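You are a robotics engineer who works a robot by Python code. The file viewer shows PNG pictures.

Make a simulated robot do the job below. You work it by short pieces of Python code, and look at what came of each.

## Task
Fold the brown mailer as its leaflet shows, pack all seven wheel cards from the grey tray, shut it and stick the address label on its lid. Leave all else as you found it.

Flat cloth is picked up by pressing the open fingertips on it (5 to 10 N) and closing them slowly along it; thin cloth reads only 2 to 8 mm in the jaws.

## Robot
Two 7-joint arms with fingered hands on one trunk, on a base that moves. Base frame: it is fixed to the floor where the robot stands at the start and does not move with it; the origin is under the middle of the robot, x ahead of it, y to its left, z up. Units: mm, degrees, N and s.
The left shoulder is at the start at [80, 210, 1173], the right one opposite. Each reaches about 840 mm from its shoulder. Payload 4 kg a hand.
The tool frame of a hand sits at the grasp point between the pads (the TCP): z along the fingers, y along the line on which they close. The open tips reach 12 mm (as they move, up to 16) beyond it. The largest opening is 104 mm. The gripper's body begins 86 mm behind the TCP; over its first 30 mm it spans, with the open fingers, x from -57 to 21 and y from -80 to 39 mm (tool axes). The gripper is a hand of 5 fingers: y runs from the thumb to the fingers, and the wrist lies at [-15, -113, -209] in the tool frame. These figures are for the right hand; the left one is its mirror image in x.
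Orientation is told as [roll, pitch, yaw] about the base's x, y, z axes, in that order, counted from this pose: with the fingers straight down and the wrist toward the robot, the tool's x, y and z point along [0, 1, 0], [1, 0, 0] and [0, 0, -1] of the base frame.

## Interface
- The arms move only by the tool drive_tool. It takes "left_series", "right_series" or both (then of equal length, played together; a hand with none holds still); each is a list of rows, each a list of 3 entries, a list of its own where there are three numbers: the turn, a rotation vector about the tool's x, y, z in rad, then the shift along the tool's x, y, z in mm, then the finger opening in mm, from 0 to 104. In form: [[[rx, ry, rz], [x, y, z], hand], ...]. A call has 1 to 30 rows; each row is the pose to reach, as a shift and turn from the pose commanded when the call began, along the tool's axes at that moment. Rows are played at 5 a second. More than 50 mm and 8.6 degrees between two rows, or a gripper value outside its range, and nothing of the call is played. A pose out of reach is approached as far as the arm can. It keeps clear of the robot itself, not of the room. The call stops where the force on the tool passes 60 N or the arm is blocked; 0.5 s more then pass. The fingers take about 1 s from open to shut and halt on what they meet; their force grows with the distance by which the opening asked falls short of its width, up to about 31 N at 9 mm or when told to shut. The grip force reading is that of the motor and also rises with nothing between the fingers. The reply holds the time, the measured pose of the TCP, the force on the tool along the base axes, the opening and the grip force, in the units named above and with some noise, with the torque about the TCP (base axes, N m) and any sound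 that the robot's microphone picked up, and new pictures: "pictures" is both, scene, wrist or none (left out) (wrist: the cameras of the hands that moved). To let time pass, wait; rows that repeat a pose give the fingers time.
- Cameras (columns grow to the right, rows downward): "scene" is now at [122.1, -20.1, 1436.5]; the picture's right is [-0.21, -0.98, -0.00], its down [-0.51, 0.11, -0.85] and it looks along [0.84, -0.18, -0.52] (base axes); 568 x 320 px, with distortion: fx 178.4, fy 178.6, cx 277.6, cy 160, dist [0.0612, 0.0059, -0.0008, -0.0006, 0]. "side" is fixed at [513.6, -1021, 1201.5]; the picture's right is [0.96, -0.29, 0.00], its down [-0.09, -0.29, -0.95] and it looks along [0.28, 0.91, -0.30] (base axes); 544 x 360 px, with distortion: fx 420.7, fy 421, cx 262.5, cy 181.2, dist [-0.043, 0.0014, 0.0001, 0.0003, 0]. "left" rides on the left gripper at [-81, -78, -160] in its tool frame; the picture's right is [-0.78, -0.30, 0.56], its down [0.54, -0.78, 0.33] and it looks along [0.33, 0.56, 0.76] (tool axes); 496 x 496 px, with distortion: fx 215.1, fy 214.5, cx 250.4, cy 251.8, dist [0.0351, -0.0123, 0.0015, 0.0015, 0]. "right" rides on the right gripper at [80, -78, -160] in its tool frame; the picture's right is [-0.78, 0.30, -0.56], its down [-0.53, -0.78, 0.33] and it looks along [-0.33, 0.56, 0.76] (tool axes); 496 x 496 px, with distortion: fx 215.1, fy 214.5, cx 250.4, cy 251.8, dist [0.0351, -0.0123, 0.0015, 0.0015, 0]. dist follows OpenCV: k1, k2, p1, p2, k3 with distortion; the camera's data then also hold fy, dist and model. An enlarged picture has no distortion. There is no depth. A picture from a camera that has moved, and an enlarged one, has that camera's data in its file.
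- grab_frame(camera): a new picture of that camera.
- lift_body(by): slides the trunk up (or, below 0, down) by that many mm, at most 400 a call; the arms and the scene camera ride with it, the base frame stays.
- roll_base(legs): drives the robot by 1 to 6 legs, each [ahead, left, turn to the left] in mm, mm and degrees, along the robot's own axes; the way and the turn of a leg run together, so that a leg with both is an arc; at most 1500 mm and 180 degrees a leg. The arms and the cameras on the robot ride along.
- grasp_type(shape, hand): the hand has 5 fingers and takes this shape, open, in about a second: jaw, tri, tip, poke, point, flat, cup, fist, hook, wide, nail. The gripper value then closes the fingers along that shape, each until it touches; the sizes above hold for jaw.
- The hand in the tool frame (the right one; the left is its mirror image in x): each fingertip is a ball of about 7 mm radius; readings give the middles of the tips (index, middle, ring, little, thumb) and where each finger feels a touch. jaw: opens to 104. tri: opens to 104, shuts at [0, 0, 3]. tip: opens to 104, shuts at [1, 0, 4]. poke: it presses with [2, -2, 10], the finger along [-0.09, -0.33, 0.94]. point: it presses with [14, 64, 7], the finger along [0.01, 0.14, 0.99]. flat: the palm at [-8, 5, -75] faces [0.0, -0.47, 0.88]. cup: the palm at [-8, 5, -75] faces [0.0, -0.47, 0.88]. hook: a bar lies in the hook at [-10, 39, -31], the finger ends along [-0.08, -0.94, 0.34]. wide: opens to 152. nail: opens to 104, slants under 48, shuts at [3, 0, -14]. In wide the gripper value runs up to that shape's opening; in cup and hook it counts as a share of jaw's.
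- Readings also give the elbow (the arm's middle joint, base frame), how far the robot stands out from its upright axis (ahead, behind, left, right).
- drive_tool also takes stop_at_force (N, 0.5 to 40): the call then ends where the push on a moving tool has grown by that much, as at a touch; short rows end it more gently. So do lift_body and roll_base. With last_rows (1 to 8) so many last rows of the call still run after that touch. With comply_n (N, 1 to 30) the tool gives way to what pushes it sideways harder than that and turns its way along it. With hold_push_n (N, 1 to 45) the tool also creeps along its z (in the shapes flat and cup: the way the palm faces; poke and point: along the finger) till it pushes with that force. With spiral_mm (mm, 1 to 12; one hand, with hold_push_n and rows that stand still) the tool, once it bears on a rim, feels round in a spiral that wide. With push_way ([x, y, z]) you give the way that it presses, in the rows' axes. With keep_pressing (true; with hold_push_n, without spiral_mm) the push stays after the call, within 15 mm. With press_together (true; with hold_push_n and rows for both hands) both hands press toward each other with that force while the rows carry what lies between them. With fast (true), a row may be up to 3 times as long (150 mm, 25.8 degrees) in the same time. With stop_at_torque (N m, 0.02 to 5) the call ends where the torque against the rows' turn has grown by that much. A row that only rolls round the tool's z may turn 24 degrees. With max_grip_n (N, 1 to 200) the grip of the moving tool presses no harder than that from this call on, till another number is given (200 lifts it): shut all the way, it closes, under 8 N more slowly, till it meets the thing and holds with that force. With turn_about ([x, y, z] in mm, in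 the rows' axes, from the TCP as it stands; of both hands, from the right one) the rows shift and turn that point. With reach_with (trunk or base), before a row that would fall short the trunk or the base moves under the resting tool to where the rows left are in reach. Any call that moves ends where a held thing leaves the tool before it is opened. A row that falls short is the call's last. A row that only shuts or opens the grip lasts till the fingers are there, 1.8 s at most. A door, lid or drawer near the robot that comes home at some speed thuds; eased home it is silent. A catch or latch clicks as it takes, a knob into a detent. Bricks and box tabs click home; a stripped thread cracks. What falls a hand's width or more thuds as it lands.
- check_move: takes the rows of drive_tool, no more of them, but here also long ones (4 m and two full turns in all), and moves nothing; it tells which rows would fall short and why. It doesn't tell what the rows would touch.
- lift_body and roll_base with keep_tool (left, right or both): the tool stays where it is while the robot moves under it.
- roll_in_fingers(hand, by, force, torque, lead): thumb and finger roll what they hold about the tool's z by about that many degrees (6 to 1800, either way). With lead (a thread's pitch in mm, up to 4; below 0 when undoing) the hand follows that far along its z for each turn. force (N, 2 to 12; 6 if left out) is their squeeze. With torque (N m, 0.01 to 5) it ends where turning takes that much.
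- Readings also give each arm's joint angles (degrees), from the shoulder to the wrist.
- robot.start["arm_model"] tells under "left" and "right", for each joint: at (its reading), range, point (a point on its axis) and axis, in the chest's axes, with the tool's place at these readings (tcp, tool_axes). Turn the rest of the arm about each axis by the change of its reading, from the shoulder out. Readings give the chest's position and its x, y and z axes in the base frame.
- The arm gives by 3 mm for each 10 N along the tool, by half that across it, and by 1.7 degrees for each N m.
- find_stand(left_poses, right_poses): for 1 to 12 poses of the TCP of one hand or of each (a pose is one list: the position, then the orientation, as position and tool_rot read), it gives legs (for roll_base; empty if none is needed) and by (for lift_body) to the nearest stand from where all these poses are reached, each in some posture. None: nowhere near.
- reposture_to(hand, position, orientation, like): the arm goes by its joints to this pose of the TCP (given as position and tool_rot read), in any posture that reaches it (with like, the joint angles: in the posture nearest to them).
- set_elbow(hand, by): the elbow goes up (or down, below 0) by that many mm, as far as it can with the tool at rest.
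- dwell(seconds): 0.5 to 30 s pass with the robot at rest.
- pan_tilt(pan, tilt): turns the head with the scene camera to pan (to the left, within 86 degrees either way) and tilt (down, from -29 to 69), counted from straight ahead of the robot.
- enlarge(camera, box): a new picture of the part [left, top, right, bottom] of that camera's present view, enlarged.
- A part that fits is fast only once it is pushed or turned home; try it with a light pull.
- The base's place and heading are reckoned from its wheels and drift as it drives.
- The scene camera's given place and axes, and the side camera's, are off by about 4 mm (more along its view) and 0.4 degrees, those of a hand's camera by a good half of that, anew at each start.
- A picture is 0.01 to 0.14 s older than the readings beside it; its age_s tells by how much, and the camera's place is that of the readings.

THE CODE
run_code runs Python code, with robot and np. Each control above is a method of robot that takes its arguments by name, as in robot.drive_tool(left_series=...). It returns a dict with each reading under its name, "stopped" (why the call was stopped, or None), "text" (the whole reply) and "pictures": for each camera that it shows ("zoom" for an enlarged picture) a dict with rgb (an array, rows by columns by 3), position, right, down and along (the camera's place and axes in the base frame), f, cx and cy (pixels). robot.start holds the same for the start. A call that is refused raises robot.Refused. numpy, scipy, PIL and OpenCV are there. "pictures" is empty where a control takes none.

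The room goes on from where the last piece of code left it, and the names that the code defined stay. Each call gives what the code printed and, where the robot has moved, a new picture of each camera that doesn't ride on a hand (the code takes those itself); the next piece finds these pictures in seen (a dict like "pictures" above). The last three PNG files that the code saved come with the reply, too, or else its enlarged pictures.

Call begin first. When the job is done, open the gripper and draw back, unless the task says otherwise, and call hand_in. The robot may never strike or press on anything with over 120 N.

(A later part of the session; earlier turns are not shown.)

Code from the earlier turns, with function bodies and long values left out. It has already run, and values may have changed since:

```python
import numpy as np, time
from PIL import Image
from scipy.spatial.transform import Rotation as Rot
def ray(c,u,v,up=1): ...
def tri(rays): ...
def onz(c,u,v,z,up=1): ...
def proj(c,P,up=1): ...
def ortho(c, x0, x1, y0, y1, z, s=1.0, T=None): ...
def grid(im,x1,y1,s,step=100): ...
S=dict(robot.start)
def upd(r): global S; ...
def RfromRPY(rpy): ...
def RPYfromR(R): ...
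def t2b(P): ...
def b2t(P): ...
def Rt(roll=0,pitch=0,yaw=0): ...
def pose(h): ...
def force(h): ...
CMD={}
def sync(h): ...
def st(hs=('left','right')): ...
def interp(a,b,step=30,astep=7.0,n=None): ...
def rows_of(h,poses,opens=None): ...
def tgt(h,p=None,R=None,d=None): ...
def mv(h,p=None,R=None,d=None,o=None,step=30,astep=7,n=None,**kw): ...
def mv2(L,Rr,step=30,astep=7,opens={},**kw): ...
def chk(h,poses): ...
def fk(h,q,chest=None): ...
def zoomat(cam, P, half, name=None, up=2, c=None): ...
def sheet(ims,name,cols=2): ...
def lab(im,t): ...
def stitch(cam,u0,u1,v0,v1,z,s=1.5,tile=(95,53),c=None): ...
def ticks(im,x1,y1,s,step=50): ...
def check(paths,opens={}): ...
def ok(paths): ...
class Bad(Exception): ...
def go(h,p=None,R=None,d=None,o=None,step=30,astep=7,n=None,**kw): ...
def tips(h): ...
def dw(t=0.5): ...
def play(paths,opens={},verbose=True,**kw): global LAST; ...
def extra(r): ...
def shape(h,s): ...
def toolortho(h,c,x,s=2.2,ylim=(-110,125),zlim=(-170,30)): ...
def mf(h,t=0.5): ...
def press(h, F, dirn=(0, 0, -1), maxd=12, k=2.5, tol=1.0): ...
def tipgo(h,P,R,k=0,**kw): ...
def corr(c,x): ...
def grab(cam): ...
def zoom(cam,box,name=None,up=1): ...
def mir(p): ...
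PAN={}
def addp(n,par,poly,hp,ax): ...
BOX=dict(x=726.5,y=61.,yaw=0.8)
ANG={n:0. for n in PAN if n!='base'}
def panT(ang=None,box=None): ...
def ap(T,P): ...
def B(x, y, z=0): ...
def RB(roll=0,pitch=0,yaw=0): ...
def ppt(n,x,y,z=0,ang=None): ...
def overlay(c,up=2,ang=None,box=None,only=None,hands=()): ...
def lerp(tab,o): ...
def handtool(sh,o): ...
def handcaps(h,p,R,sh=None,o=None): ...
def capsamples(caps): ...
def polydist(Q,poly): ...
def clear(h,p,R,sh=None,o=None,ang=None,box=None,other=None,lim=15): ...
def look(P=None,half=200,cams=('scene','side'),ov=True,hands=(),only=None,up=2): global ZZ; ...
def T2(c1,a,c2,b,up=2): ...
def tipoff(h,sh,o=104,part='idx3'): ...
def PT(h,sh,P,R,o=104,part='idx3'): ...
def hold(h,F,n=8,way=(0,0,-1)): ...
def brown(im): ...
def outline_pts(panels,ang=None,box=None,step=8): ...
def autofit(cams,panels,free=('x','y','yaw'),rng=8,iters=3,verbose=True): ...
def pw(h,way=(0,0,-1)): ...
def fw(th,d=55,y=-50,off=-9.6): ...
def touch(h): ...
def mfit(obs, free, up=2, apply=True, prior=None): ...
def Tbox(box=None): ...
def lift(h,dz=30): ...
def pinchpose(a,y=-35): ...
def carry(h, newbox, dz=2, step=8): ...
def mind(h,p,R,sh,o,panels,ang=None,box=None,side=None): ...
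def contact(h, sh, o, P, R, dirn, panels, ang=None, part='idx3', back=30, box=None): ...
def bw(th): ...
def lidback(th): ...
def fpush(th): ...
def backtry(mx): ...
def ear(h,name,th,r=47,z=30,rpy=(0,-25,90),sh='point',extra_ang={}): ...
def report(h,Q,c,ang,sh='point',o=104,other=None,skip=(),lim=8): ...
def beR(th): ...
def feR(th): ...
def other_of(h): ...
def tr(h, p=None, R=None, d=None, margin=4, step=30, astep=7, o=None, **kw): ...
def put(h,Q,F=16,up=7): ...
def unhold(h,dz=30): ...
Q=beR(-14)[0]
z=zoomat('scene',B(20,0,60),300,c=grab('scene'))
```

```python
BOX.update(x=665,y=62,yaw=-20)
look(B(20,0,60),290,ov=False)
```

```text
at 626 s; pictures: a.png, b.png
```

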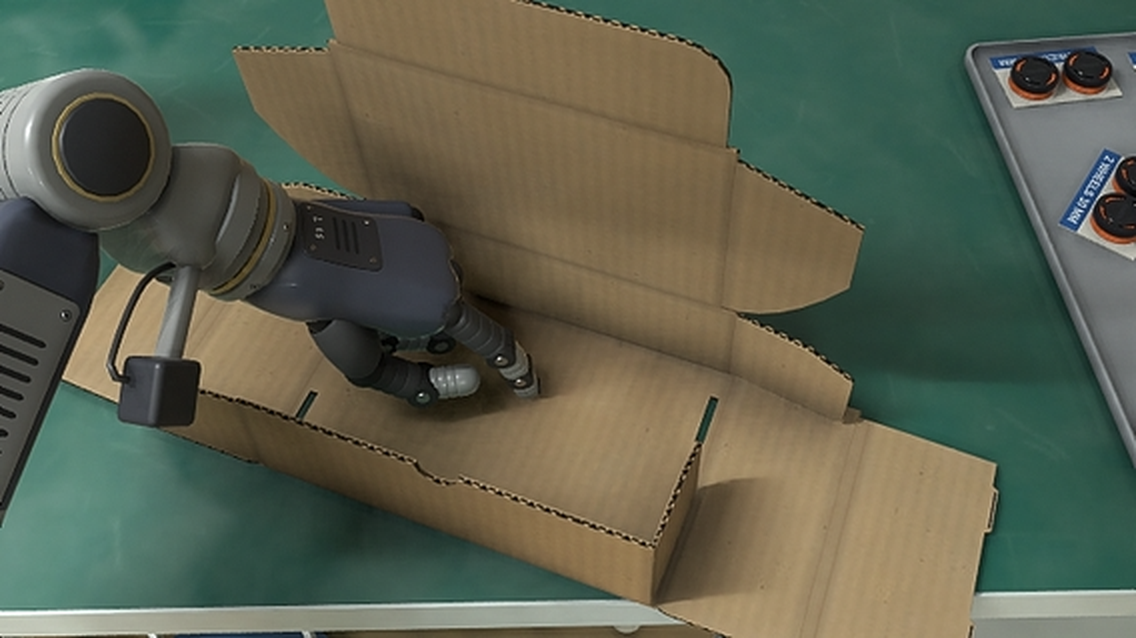

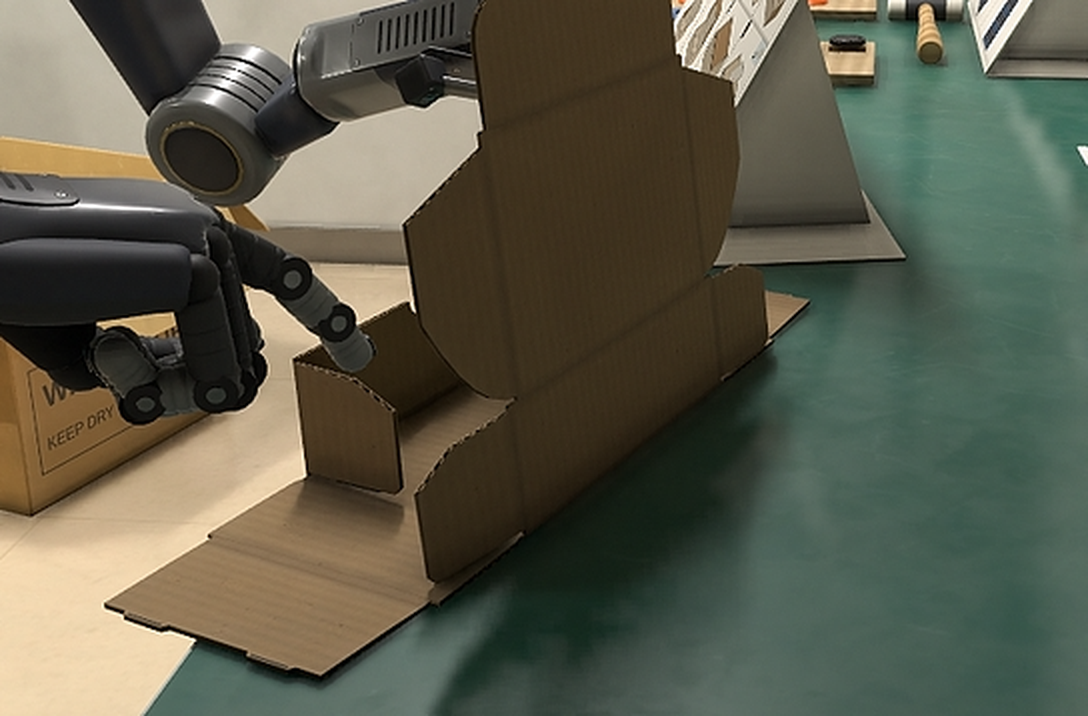

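```python
c,s=ZZ['scene'],ZZ['side']
PAN['lid']['poly']=np.array([(136.5,-96.5),(271,-96.5),(271,96.5),(136.5,96.5)],float)
PAN['tuck']['poly'][:,0]+=2; PAN['tuck']['poly'][2:6,0]+=1; PAN['tuck']['hp'][0]=271
for n in('lfL','lfR'): PAN[n]['poly'][5:,0]+=2
mfit([(c,(997,463),'siR',(63.5,-249.5)),(c,(861,411),'soR',(70.5,-177)),(c,(655,546),'front',(-136.5,-105)),(c,(740,314),'back',(136.5,-105)),(c,(738,150),'lid',(271,-96.5)),(c,(330,40),'lid',(271,96.5)),
 (c,(864,232),'lfR',(244,-155)),(c,(235,49),'lfL',(244,155)),(c,(852,380),'beR',(118,-170)),(c,(698,442),'feR',(-118,-170)),
 (s,(105,603),'siR',(-63.5,-249.5)),(s,(322,673),'siR',(63.5,-249.5)),(s,(397,410),'feR',(-118,-170)),(s,(416,495),'beR',(118,-170)),(s,(295,360),'front',(-136.5,-105)),(s,(481,133),'lid',(271,-96.5)),(s,(809,299),'siL',(63.5,249.5))],
 ['x','y','yaw','front','back','lid','feR','beR','lfR'])
print(clear('left',*pose('left'),lim=10))
def beR(th): return ear('right','beR',th,r=50,z=np.interp(th,[60,110],[13,26]),rpy=(0,np.interp(th,[0,60,115],[-10,-12,-32]),np.interp(th,[0,60,125],[92,100,100])))
oc=other_of('right')
for th in (-10,20,45,70,90,110,125):
    Q,c=beR(th); print(th,end=''); report('right',Q,c,{'beR':th},other=oc,skip=('beR',))
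print(check({'right':[beR(t)[0] for t in (-10,45,90,125)]}))
```

```text
fit {'x': 661.7, 'y': 89.7, 'yaw': -20.6, 'front': 88.0, 'back': 95.7, 'lid': 0.0, 'feR': 89.1, 'beR': 7.5, 'lfR': 3.7} res [-1.4  1.6 -0.9  0.4 -0.4  0.7 -1.7 -0.6 -0.2  0.8  1.5  0.9 -0.8 -0.3  0.7  0.1  0.7  1.1 -0.4 -0.   1.1  2.1  0.7  2.8 -0.1  0.7  0.9  0.1  0.4 -0.7  0.4
  1.  -0.7  3. ]
[(-3.4, 'base', 'idx3'), (-0.3, 'table', 'idx3'), (6.9, 'lid', 'lit1')]
-10   [ 681.5 -146.1  805.5] ('beR', 'idx3', array([  82., -155.,   -9.])) []
20   [ 659.3 -139.1  802.2] ('beR', 'idx3', array([  82., -155.,   -9.])) [(3.5, 'soR', 'idx3'), (6.6, 'table', 'idx3')]
45   [ 647.2 -123.9  799.3] ('beR', 'idx3', array([  82., -155.,   -9.])) [(1.5, 'soR', 'idx3'), (4.6, 'table', 'idx3')]
70   [ 641.3 -102.3  796.1] ('beR', 'idx3', array([  85., -155.,   -9.])) [(2.6, 'soR', 'idx3'), (5.7, 'table', 'idx3')]
90   [641.6 -81.9 793.2] ('beR', 'idx3', array([  90., -155.,   -9.])) [(7.2, 'soR', 'idx3')]
110   [648.  -61.8 791.3] ('beR', 'idx3', array([  95., -155.,   -9.])) [(5.7, 'soR', 'th2'), (7.0, 'soR', 'mid2'), (7.7, 'soR', 'th3')]
125   [656.4 -50.4 790. ] ('beR', 'idx3', array([  95., -155.,   -9.])) [(4.1, 'soR', 'th2'), (5.4, 'soR', 'mid2'), (6.1, 'soR', 'th3'), (6.4, 'soR', 'mid3'), (7.2, 'table', 'th2')]
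every row is in reach
right fingertips at the last pose, as now bent (base frame): [[603.0, -248.0, 823.0], [574.0, -336.0, 834.0], [583.0, -349.0, 838.0], [592.0, -357.0, 841.0], [578.0, -281.0, 829.0]]
at 626 s; pictures: scene, side
```

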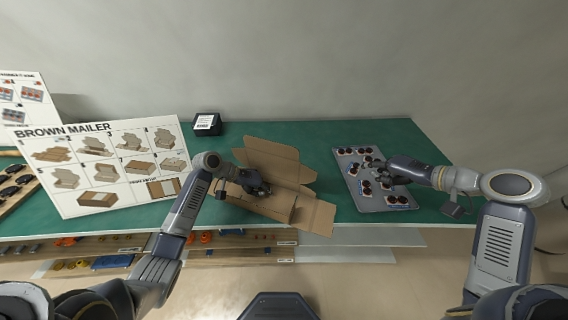

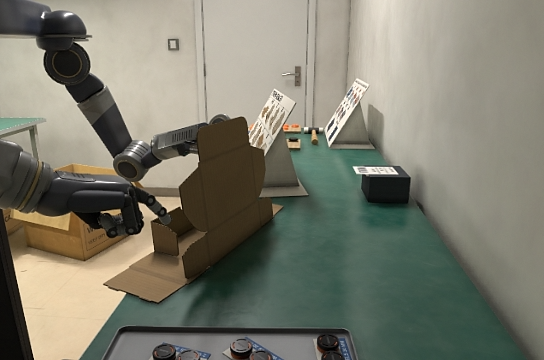

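```python
def rot_about(Q,P,axis,deg):
    Rm=Rot.from_rotvec(np.array(axis,float)/np.linalg.norm(axis)*np.radians(deg)).as_matrix()
    return (Rm@(Q[0]-P)+P,Rm@Q[1])
by=Tbox()[:3,1]; tipL=tips('left')[0]
for a in (0,5,10,14,18):
    Q=rot_about(pose('left'),tipL,by,a)
    print(a,[x for x in clear('left',*Q,ang={'back':84},lim=12) if x[1] not in('table',)])
```

```text
0 [(-3.4, 'base', 'idx3'), (10.3, 'base', 'idx2')]
5 [(-3.4, 'base', 'idx3'), (10.4, 'base', 'idx2')]
10 [(-3.4, 'base', 'idx3'), (10.3, 'lid', 'lit1'), (10.4, 'base', 'idx2'), (11.9, 'back', 'lit1')]
14 [(-3.4, 'base', 'idx3'), (4.7, 'lid', 'lit1'), (6.7, 'back', 'lit1'), (10.3, 'base', 'idx2'), (11.2, 'lid', 'palm')]
18 [(-3.4, 'base', 'idx3'), (-0.7, 'lid', 'lit1'), (1.4, 'back', 'lit1'), (5.3, 'lid', 'palm'), (7.3, 'lid', 'ring1'), (8.5, 'back', 'ring1'), (10.2, 'back', 'palm'), (10.2, 'base', 'idx2'), (10.4, 'back', 'lit2')]
at 626 s; pictures: none, as the robot has not moved
```

```python
CMD['left']=pose('left')
path=[rot_about(CMD['left'],tipL,by,a) for a in np.linspace(1.5,16.5,11)]
if ok({'left':path}):
    play({'left':path},hold_push_n=17,keep_pressing=True,push_way=pw('left'))
    hold('left',17)
ANG['back']=85
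look(B(20,-40,60),220); st(['left'])
```

```text
hold left [ 2.  -3.5 16.2] [679.7  77.3 810.3]
L p [679.8 140.6 813.9] rpy [-13.6   6.4 -77.6] F [ 2.  -3.5 16.2] w 96.1 gf 0.1 point q [ 21  42 -40  70  59 -96 -49] elb [452. 339. 938.]
at 630 s; pictures: scene, side, a.png, b.png
```

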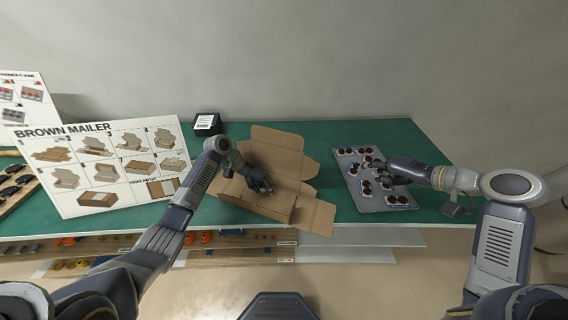

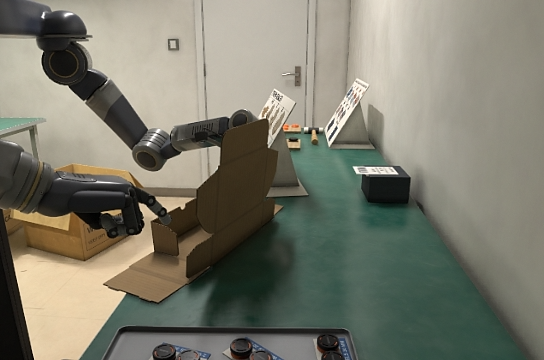

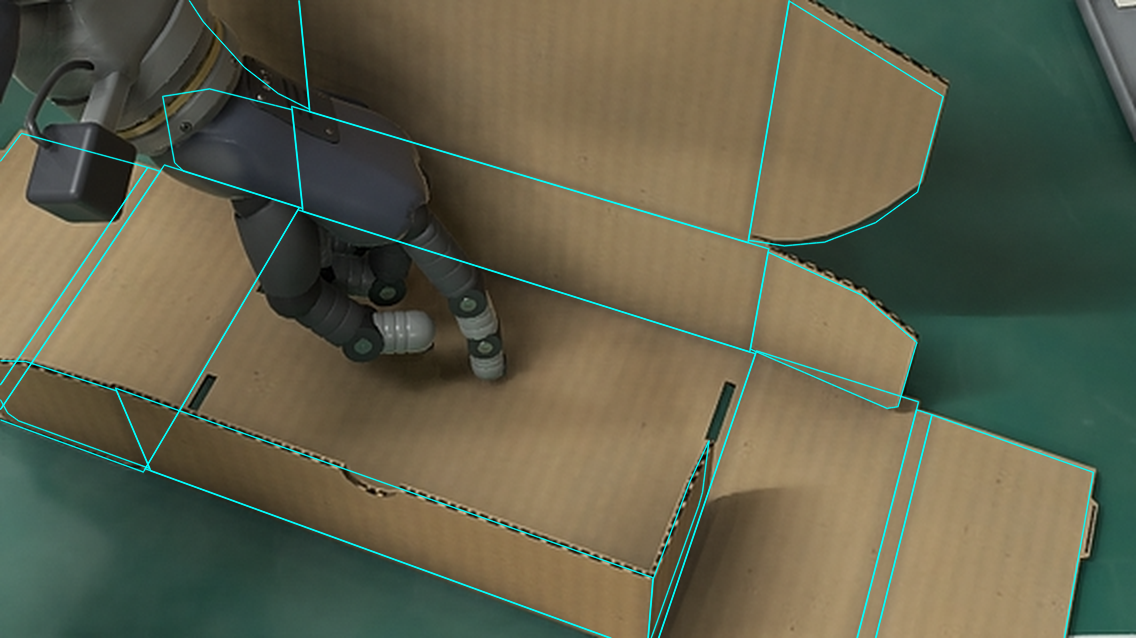

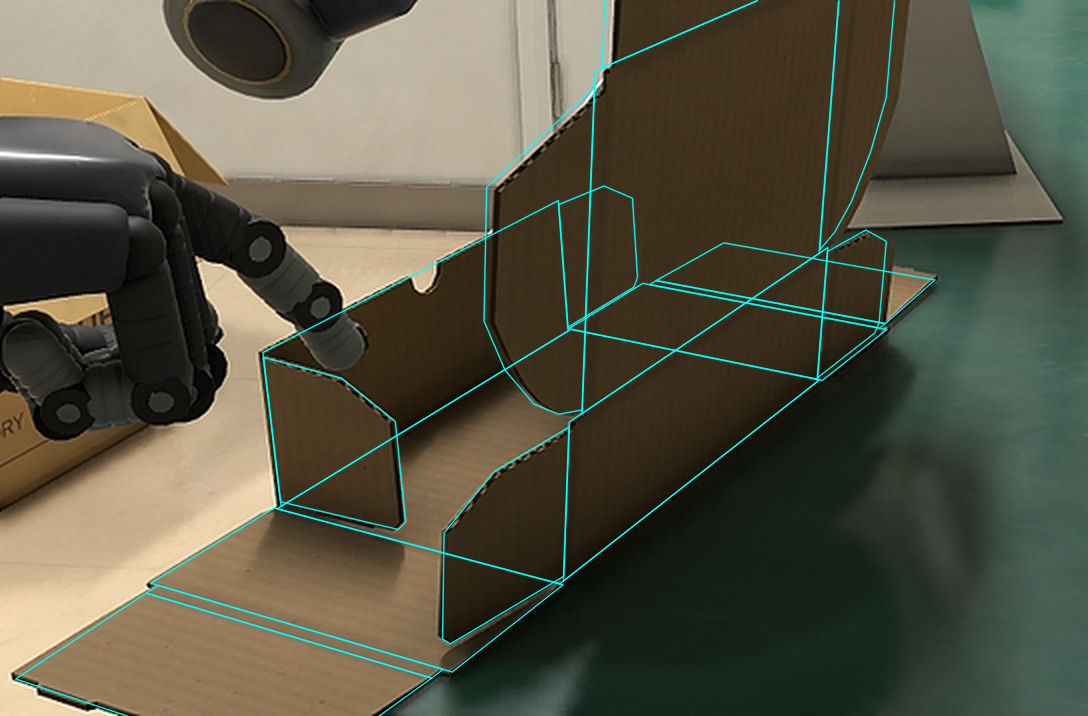

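```python
def sweep(h,fn,ths,lim=5,step=6,astep=4,quiet=False):
    for th in ths:
        Q=fn(th); Q=Q[0] if isinstance(Q[0],tuple) else Q
        go(h,*Q,step=step,astep=astep); f=force(h)
        if not quiet: print(th,f,touch(h))
        if np.linalg.norm(f)>lim:
            f=mf(h)
            if np.linalg.norm(f)>lim: print('  force limit at',th,f); return False
    return True
def beR(th): return ear('right','beR',th,r=50,z=np.interp(th,[60,110],[18,28]),rpy=(0,np.interp(th,[0,60,115],[-12,-15,-31]),np.interp(th,[0,60,125],[92,100,100])))
Q=beR(-8)[0]; ex=Tbox()[:3,0]
tr('right',Q[0]-by*75+[0,0,70],Q[1])
tr('right',Q[0]-by*40+[0,0,5],Q[1])
tr('right',*Q,margin=2)
if sweep('right',beR,(8,18,30,45,60,75,90,103,115,126)):
    ANG['beR']=126
    z=zoomat('scene',B(20,-90,50),150,c=grab('scene')); Image.fromarray(overlay(z)).save('a.png')
    sweep('right',beR,(105,85,65),step=10,quiet=True)
ANG['beR']=88
z=zoomat('scene',B(20,-90,50),150,c=grab('scene')); Image.fromarray(overlay(z)).save('b.png')
```

```text
8 [-0.2 -0.1 -0.5] []
18 [ 0.2 -1.5  0.4] ['idx']
30 [ 1.5 -0.8 -0.1] ['idx']
45 [ 1.1 -0.6 -0.8] ['idx']
60 [ 0.3 -1.4 -0.9] ['idx']
75 [ 0.5 -1.6 -1.3] ['idx']
90 [-0.2 -1.3  0.6] ['idx']
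103 [-0.9 -0.7  0.1] ['idx']
115 [ 0.2 -0.1  0.1] ['idx']
126 [-0.8  0.5 -0.3] ['idx']
at 647 s; pictures: scene, side, a.png, b.png
```

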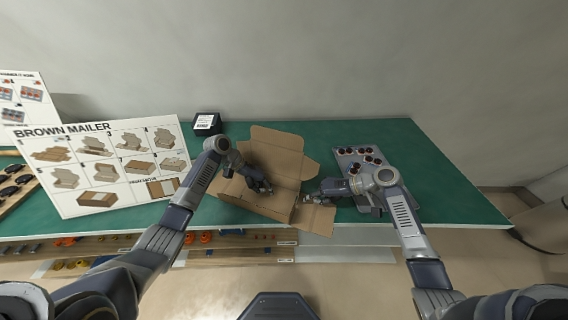

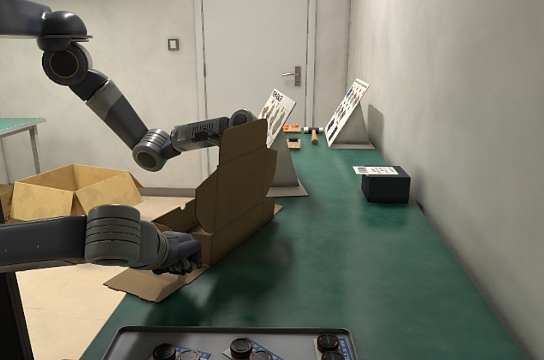

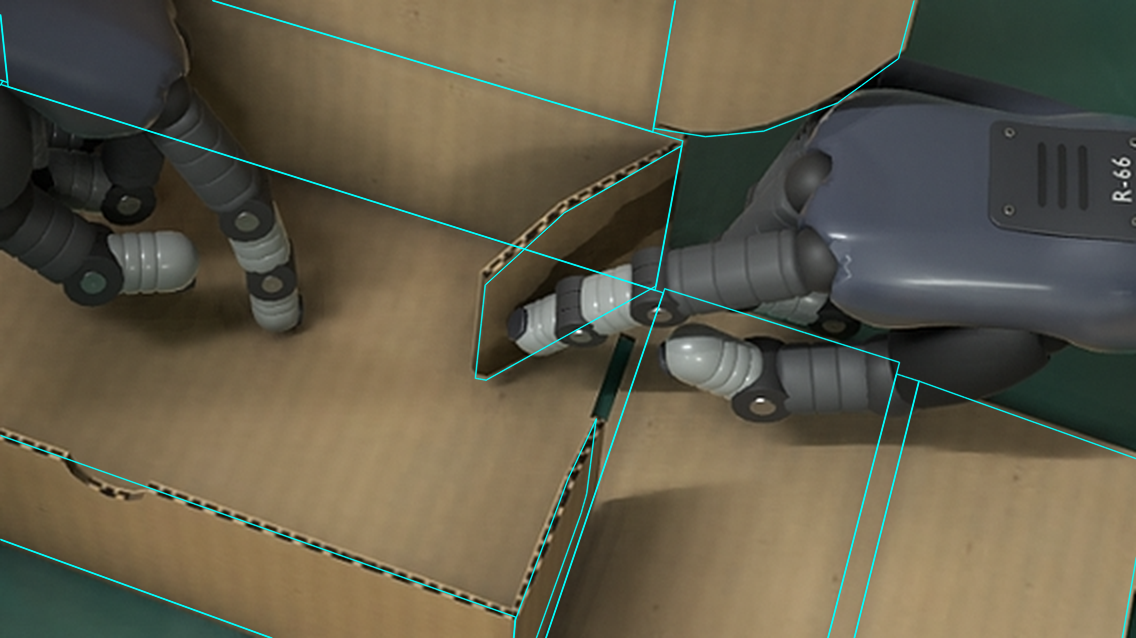

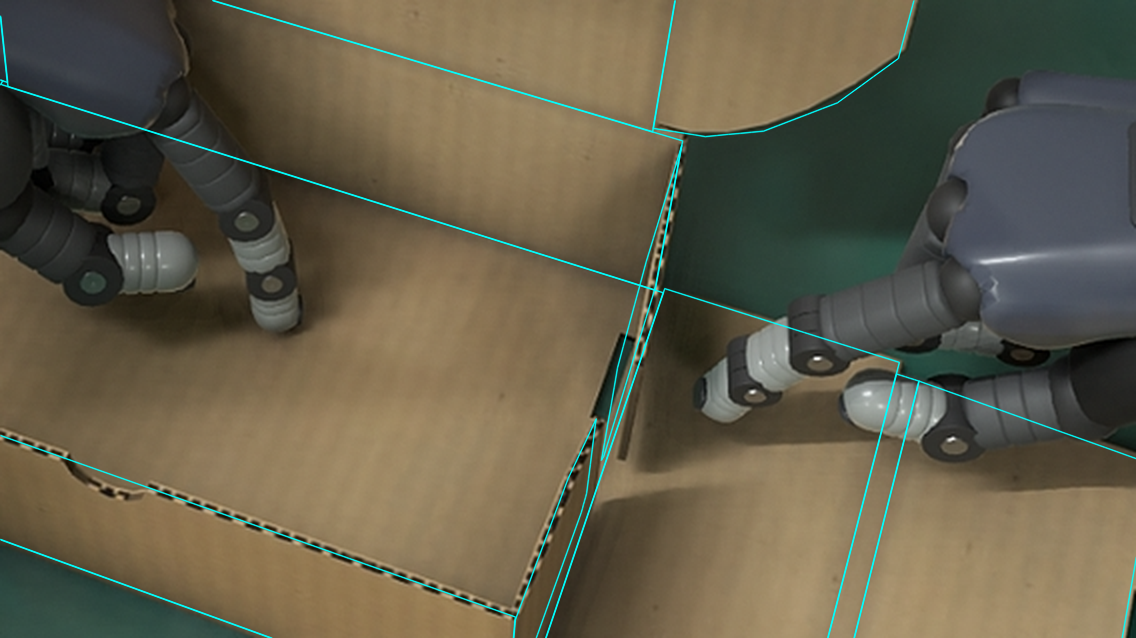

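```python
ANG['beR']=82
go('right',d=-by*50+[0,0,10]); go('right',d=[0,0,90])
hold('left',3,n=6); sync('left')
mv('left',d=-ex*10+[0,0,22],step=6,verbose=False); dw(); sync('left')
go('left',CMD['left'][0]-ex*10+[0,0,75],RB(0,0,-50),step=12)
tr('left',[610,240,960],Rt(0,-15,-35))
shape('right','jaw'); mv('right',o=40,n=1)
z=zoomat('scene',B(20,0,60),300,c=grab('scene')); z2=zoomat('side',B(20,0,60),300,c=grab('side'))
look(B(20,0,60),290)
```

```text
hold left [-0.4 -1.7  5. ] [676.   84.6 810.9]
at 660 s; pictures: scene, side, a.png, b.png
```

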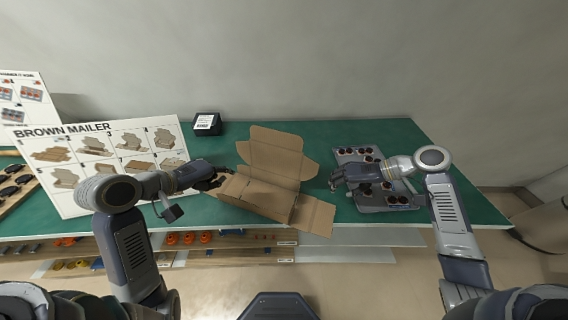

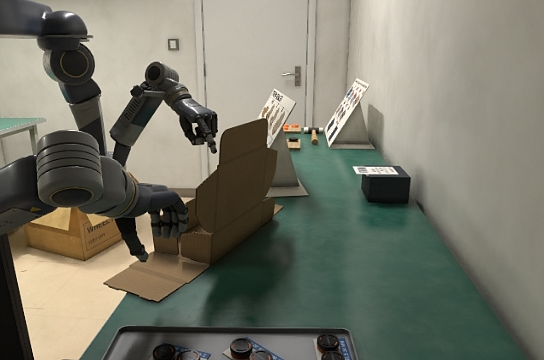

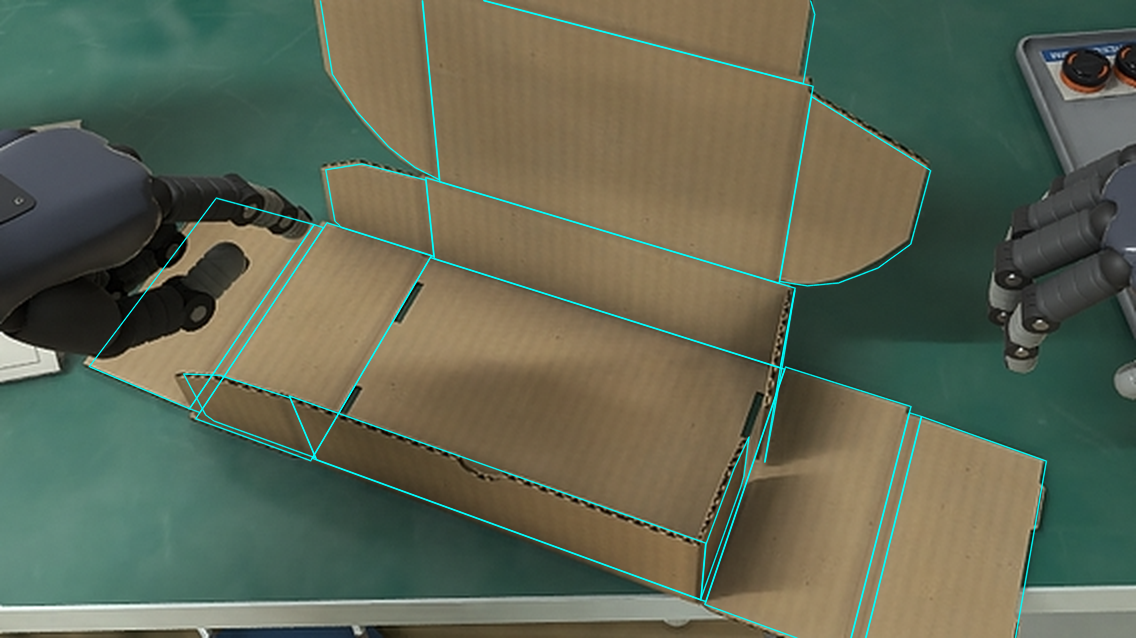

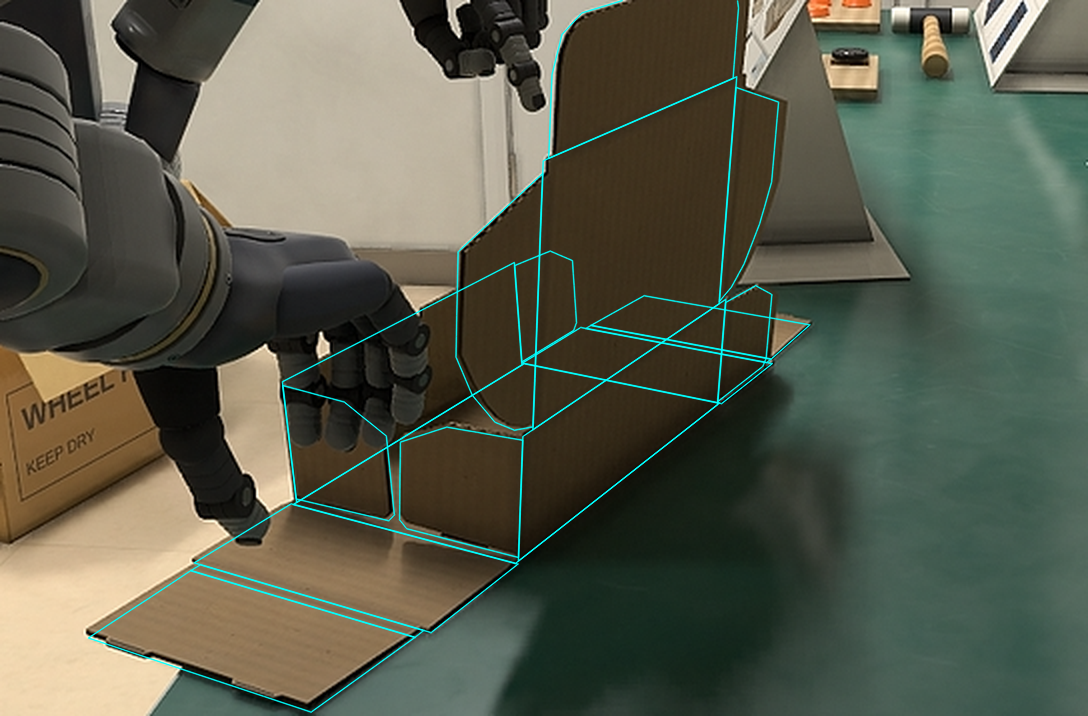

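```python
BOX.update(y=91); ANG['front']=88
def wallpinch(h,y,depth=17,pitch=-6):
    R=RB(0,pitch,0); return (ppt('front',-136.5+depth,y)-R@np.array([0,-1.5,3.]),R)
Q=wallpinch('right',-28)
tr('right',[620,-120,950],Rt(0,-10,15))
tr('right',Q[0]+[0,0,55],Q[1])
go('right',Q[0],step=8,stop_at_force=3)
mv('right',o=0,n=1,max_grip_n=10); dw()
print(touch('right'),force('right'),S['right_fingertips'])
carry('right',dict(x=660,y=60,yaw=0.),dz=1.5)
carry('right',dict(x=652,y=45,yaw=22.),dz=0)
go('right',d=[0,0,-2],step=2); print(force('right'))
look(B(20,0,60),290)
```

```text
['idx', 'mid', 'ring', 'lit', 'thumb'] [ 0.5 -0.9  0. ] [[6.0, 5.5, 3.9], [-11.3, 5.5, 2.6], [-26.8, 3.3, 0.4], [-42.8, 3.4, -12.2], [-0.1, -8.3, 1.7]]
[-0.1 -0.2 -0.1]
at 676 s; pictures: scene, side, a.png, b.png
```

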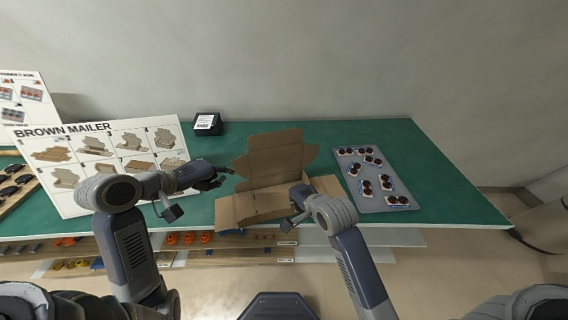

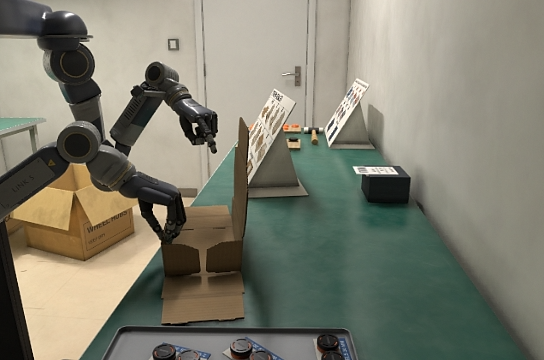

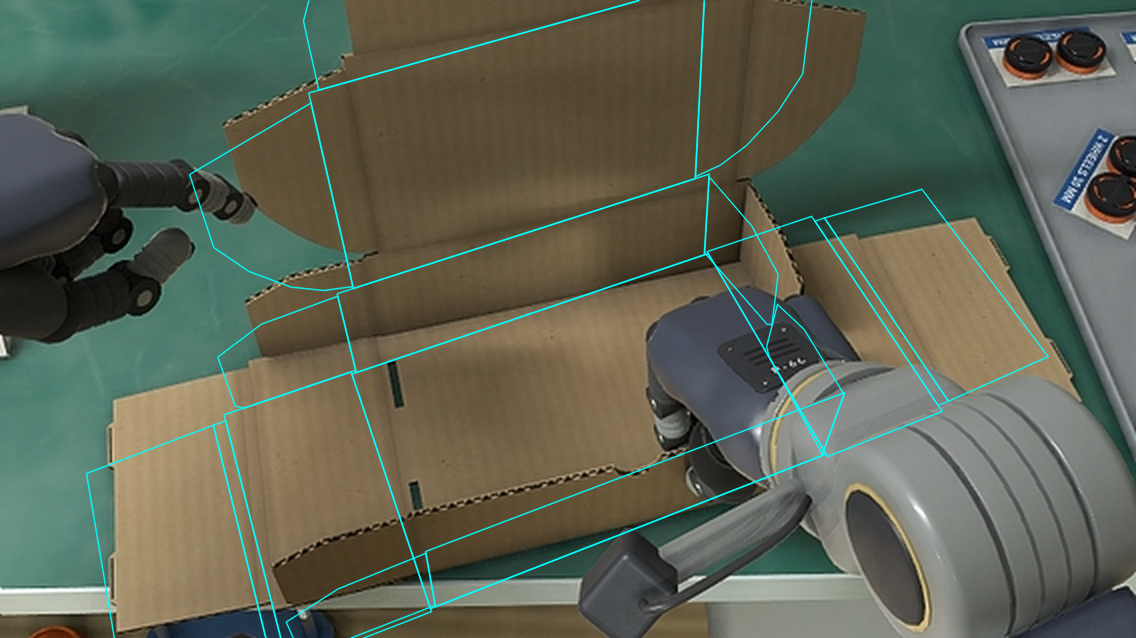

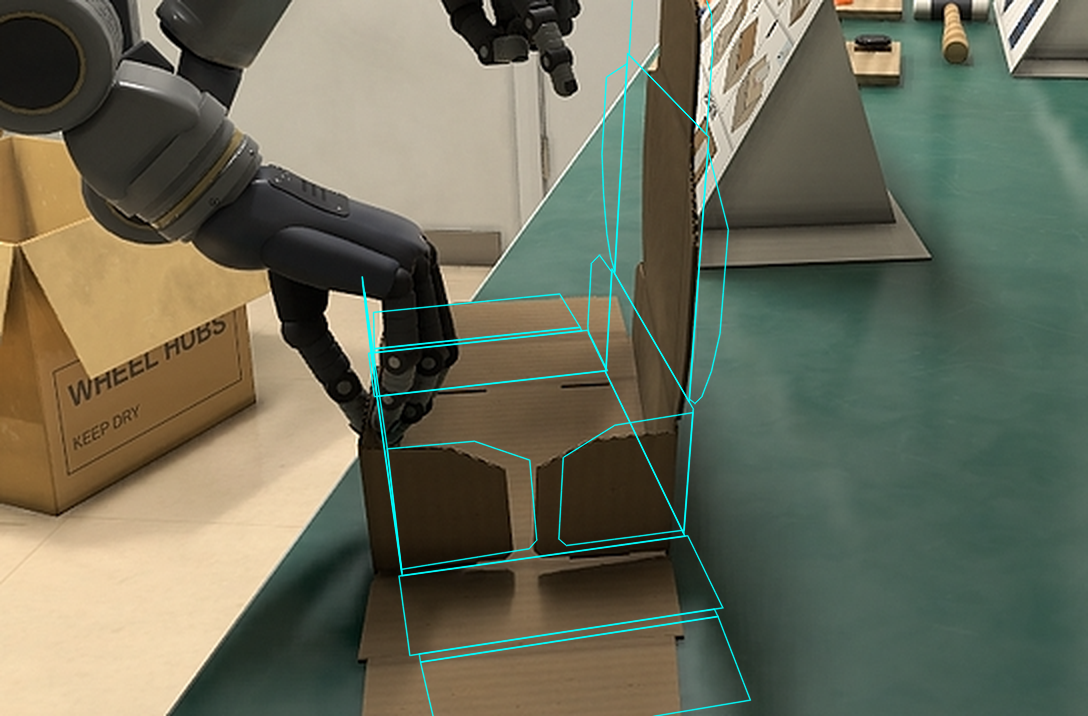

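```python
c,s=ZZ['scene'],ZZ['side']
mfit([(c,(975,218),'siR',(63.5,-249.5)),(c,(114,400),'siL',(63.5,249.5)),(c,(118,632),'siL',(-63.5,249.5)),(c,(749,181),'back',(136.5,-105)),(c,(866,14),'lfR',(244,-155)),(c,(224,127),'lfL',(244,155)),(c,(273,567),'feL',(-118,170)),(s,(359,658),'soR',(-70.5,-177)),(s,(684,635),'soR',(70.5,-177))],['x','y','yaw','front','back'])
go('left',[570,300,930],Rt(0,-15,-35))
go('right',d=[0,0,1.5],step=2)
carry('right',dict(x=652,y=45,yaw=23.),dz=0)
go('right',d=[0,0,-2],step=2); print(force('right'))
mv('right',o=40,n=1)
go('right',d=[0,0,60],step=15)
tr('right',[620,-130,960],Rt(0,-10,30))
shape('right','point')
look(B(20,0,60),290)
```

```text
fit {'x': 658.3, 'y': 38.0, 'yaw': 14.0, 'front': 86.4, 'back': 85.6} res [-1.3  1.3  0.2  0.1  0.3  0.3  0.1 -0.2 -0.6  1.2  1.6 -0.8 -0.   0.   0.7  0.5  0.  -0.3]
[ 0.4 -0.1 -0.1]
at 686 s; pictures: scene, side, a.png, b.png
```

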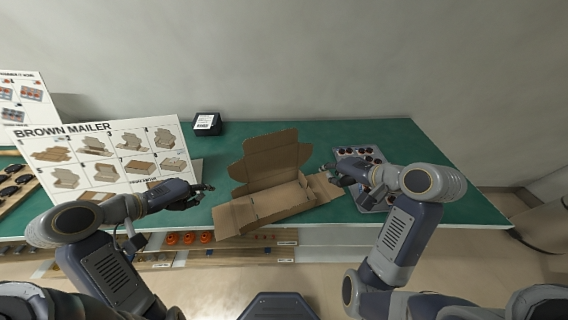

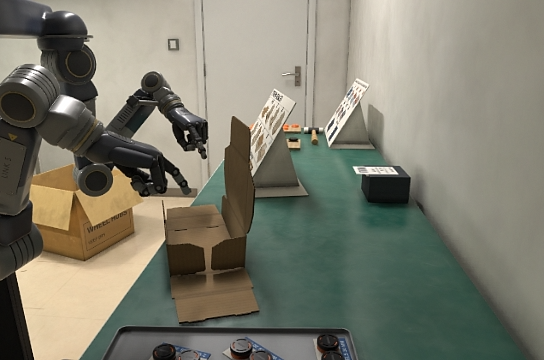

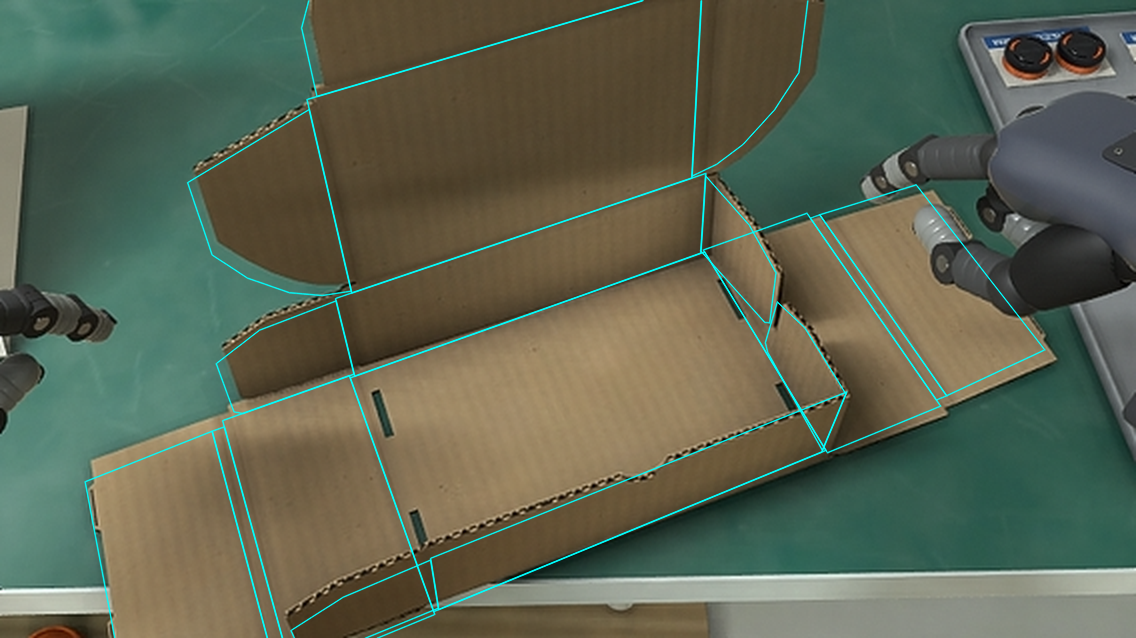

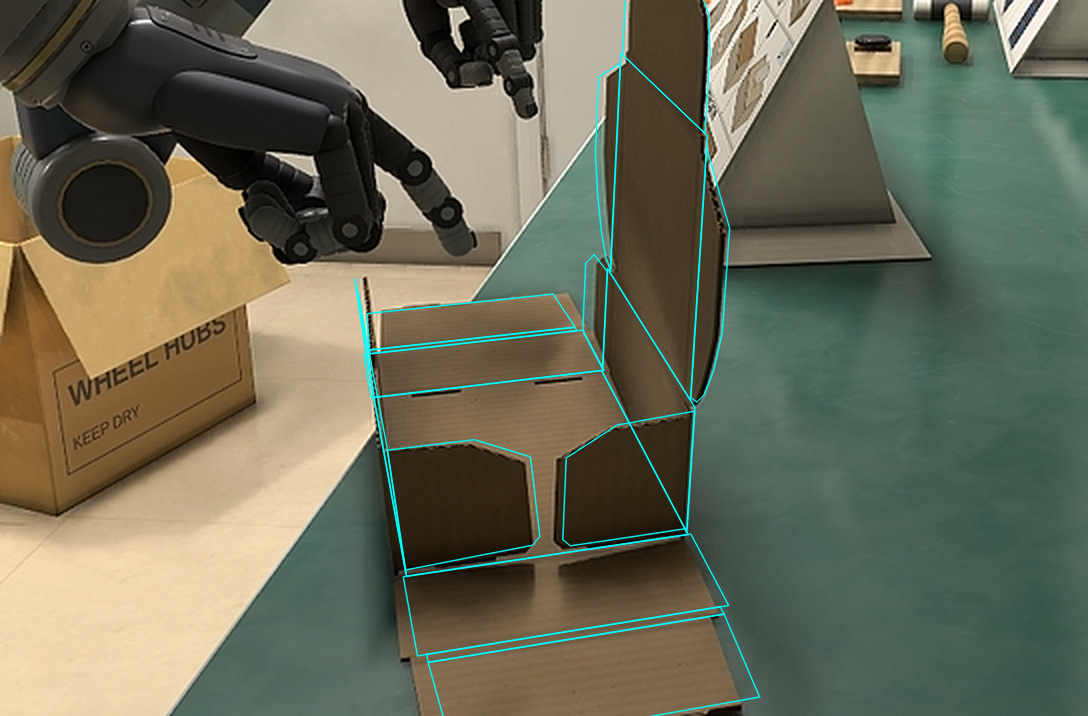

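```python
c,s=ZZ['scene'],ZZ['side']
mfit([(c,(934,190),'siR',(63.5,-249.5)),(c,(1056,359),'siR',(-63.5,-249.5)),(c,(91,460),'siL',(63.5,249.5)),(c,(714,175),'back',(136.5,-105)),(c,(194,168),'lfL',(244,155)),(c,(287,612),'feL',(-118,170)),(c,(846,396),'front',(-136.5,-105)),(c,(223,348),'beL',(118,170)),(s,(401,658),'soR',(-70.5,-177)),(s,(719,610),'soR',(70.5,-177))],['x','y','yaw','front','back'])
for (x,y,pit,yaw) in [(35,0,15,30),(30,10,10,45),(20,20,10,60),(35,-10,20,30),(45,0,10,10)]:
    Rh=PT('right','point',B(x,y,10.1),RB(0,pit,yaw))
    print((x,y,pit,yaw),[c for c in clear('right',Rh[0]+[0,0,-3],Rh[1],'point',ang={'back':92,'front':92}) if c[1] not in('base','table')], check({'right':[(Rh[0]+[0,0,100],Rh[1]),Rh]})[:150].split('\n')[0])
def beL(th): return ear('left','beL',th,r=50,z=np.interp(th,[60,110],[18,28]),rpy=(0,np.interp(th,[0,60,115],[-12,-15,-31]),-np.interp(th,[0,60,125],[92,100,100])))
def feL(th): return ear('left','feL',th,r=50,z=np.interp(th,[60,110],[20,28]),rpy=(0,np.interp(th,[0,60,115],[-10,-15,-22]),-np.interp(th,[0,60,125],[45,65,75])))
for f,n in ((feL,'feL'),(beL,'beL')):
    for th in (-10,20,70,110,128):
        Q,c=f(th); print(th,end=''); report('left',Q,c,{n:th},skip=(n,))
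    print(check({'left':[f(t)[0] for t in (-10,45,90,128)]}).split('\n')[0])
```

```text
fit {'x': 653.8, 'y': 43.0, 'yaw': 20.8, 'front': 87.5, 'back': 85.4} res [-2.2  1.3 -1.2  1.5  0.3  0.5  1.3 -0.6  1.3 -0.4 -0.6  0.3  0.9 -0.6  0.   0.   1.  -0.3 -0.1  1.2]
(35, 0, 15, 30) [(8.7, 'lid', 'ring1'), (9.1, 'lid', 'lit1'), (12.7, 'lid', 'palm'), (13.8, 'lid', 'mid1')] every row is in reach
(30, 10, 10, 45) [(4.1, 'lid', 'lit1'), (8.4, 'lid', 'ring1'), (10.6, 'back', 'lit1'), (10.7, 'lid', 'palm'), (12.9, 'back', 'ring1'), (13.5, 'back', 'lit2'), (14.7, 'lid', 'lit2')] every row is in reach
(20, 20, 10, 60) [(-1.6, 'lid', 'lit1'), (4.5, 'back', 'lit1'), (4.5, 'lid', 'palm'), (7.4, 'back', 'lit2'), (7.7, 'lid', 'ring1'), (9.0, 'lid', 'lit2'), (11.6, 'back', 'ring1')] every row is in reach
(35, -10, 20, 30) [(1.9, 'lid', 'lit1'), (2.1, 'lid', 'ring1'), (5.6, 'lid', 'palm'), (7.6, 'lid', 'mid1'), (11.0, 'back', 'ring1'), (13.6, 'back', 'lit1'), (14.3, 'back', 'mid1')] every row is in reach
(45, 0, 10, 10) [] every row is in reach
-10   [467.9 193.3 810.1] ('feL', 'idx3', array([-89., 155.,  -9.])) []
20   [496.7 210.1 809.5] ('feL', 'idx3', array([-89., 155.,  -9.])) []
70   [551.8 208.6 807.8] ('feL', 'idx3', array([-91., 155.,  -9.])) []
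110   [576.2 180.3 809.2] ('feL', 'idx3', array([-97., 155.,  -9.])) []
128   [579.  165.1 808.3] ('feL', 'idx3', array([-97., 155.,  -9.])) []
every row is in reach
-10   [677.7 279.9 805.1] ('beL', 'idx2', array([116., 171., -10.])) []
20   [653.2 272.2 806.4] ('beL', 'idx3', array([ 87., 155.,  -9.])) []
70   [635.6 235.3 806. ] ('beL', 'idx3', array([ 89., 155.,  -9.])) []
110   [643.9 196.5 802.8] ('beL', 'idx3', array([ 97., 155.,  -9.])) []
128   [654.2 183.5 801. ] ('beL', 'idx3', array([ 97., 155.,  -9.])) [(3.6, 'lfL', 'ring1'), (6.3, 'lfL', 'mid1'), (7.1, 'lfL', 'palm'), (7.8, 'back', 'ring1')]
every row is in reach
at 686 s; pictures: scene, side
```

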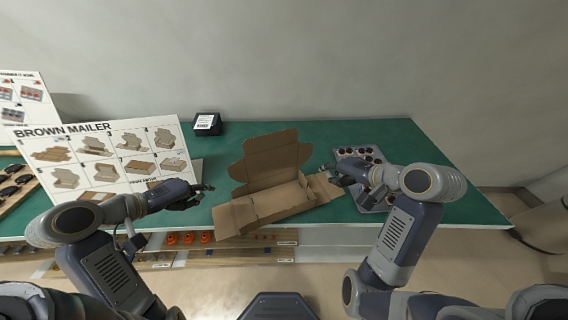

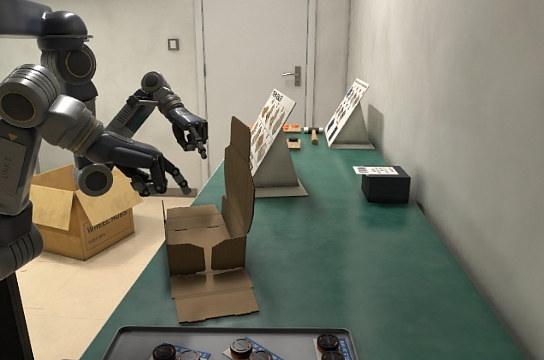

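```python
Rh=PT('right','point',B(28,12,10.1),RB(0,10,50))
tr('right',Rh[0]+[-10,-10,100],Rh[1])
tr('right',Rh[0]+[0,0,18],Rh[1])
put('right',Rh,17)
ex=Tbox()[:3,0]; by=Tbox()[:3,1]
Q=feL(-12)[0]
tr('left',Q[0]+by*60+ex*30+[0,0,50],Q[1])
tr('left',Q[0]+by*40+[0,0,5],Q[1])
tr('left',*Q,margin=2)
if sweep('left',feL,(3,15,30,45,60,75,90,103,115,127)):
    ANG['feL']=127
    z=zoomat('scene',B(0,90,30),150,c=grab('scene')); Image.fromarray(overlay(z)).save('a.png')
    sweep('left',feL,(105,85,65),step=10,quiet=True)
    ANG['feL']=85
z=zoomat('scene',B(0,90,30),150,c=grab('scene')); Image.fromarray(overlay(z)).save('b.png')
```

```text
hold right [-3.  -4.4 15.7] [676.2  63.1 808.9]
3 [-0.5 -1.   0.1] ['idx']
15 [-1.1  1.   0.3] ['idx']
30 [-0.4  0.  -0.6] ['idx']
45 [-1.3  0.4  0. ] ['idx']
60 [-0.9  1.3  0.3] ['idx']
75 [-0.3  0.7 -0.2] ['idx']
90 [-0.3  0.9  0.3] ['idx']
103 [-0.1  0.1  0.1] ['idx']
115 [ 0.4  0.6 -1.4] ['idx']
127 [ 0.2  1.4 -0.5] ['idx']
at 712 s; pictures: scene, side, a.png, b.png
```

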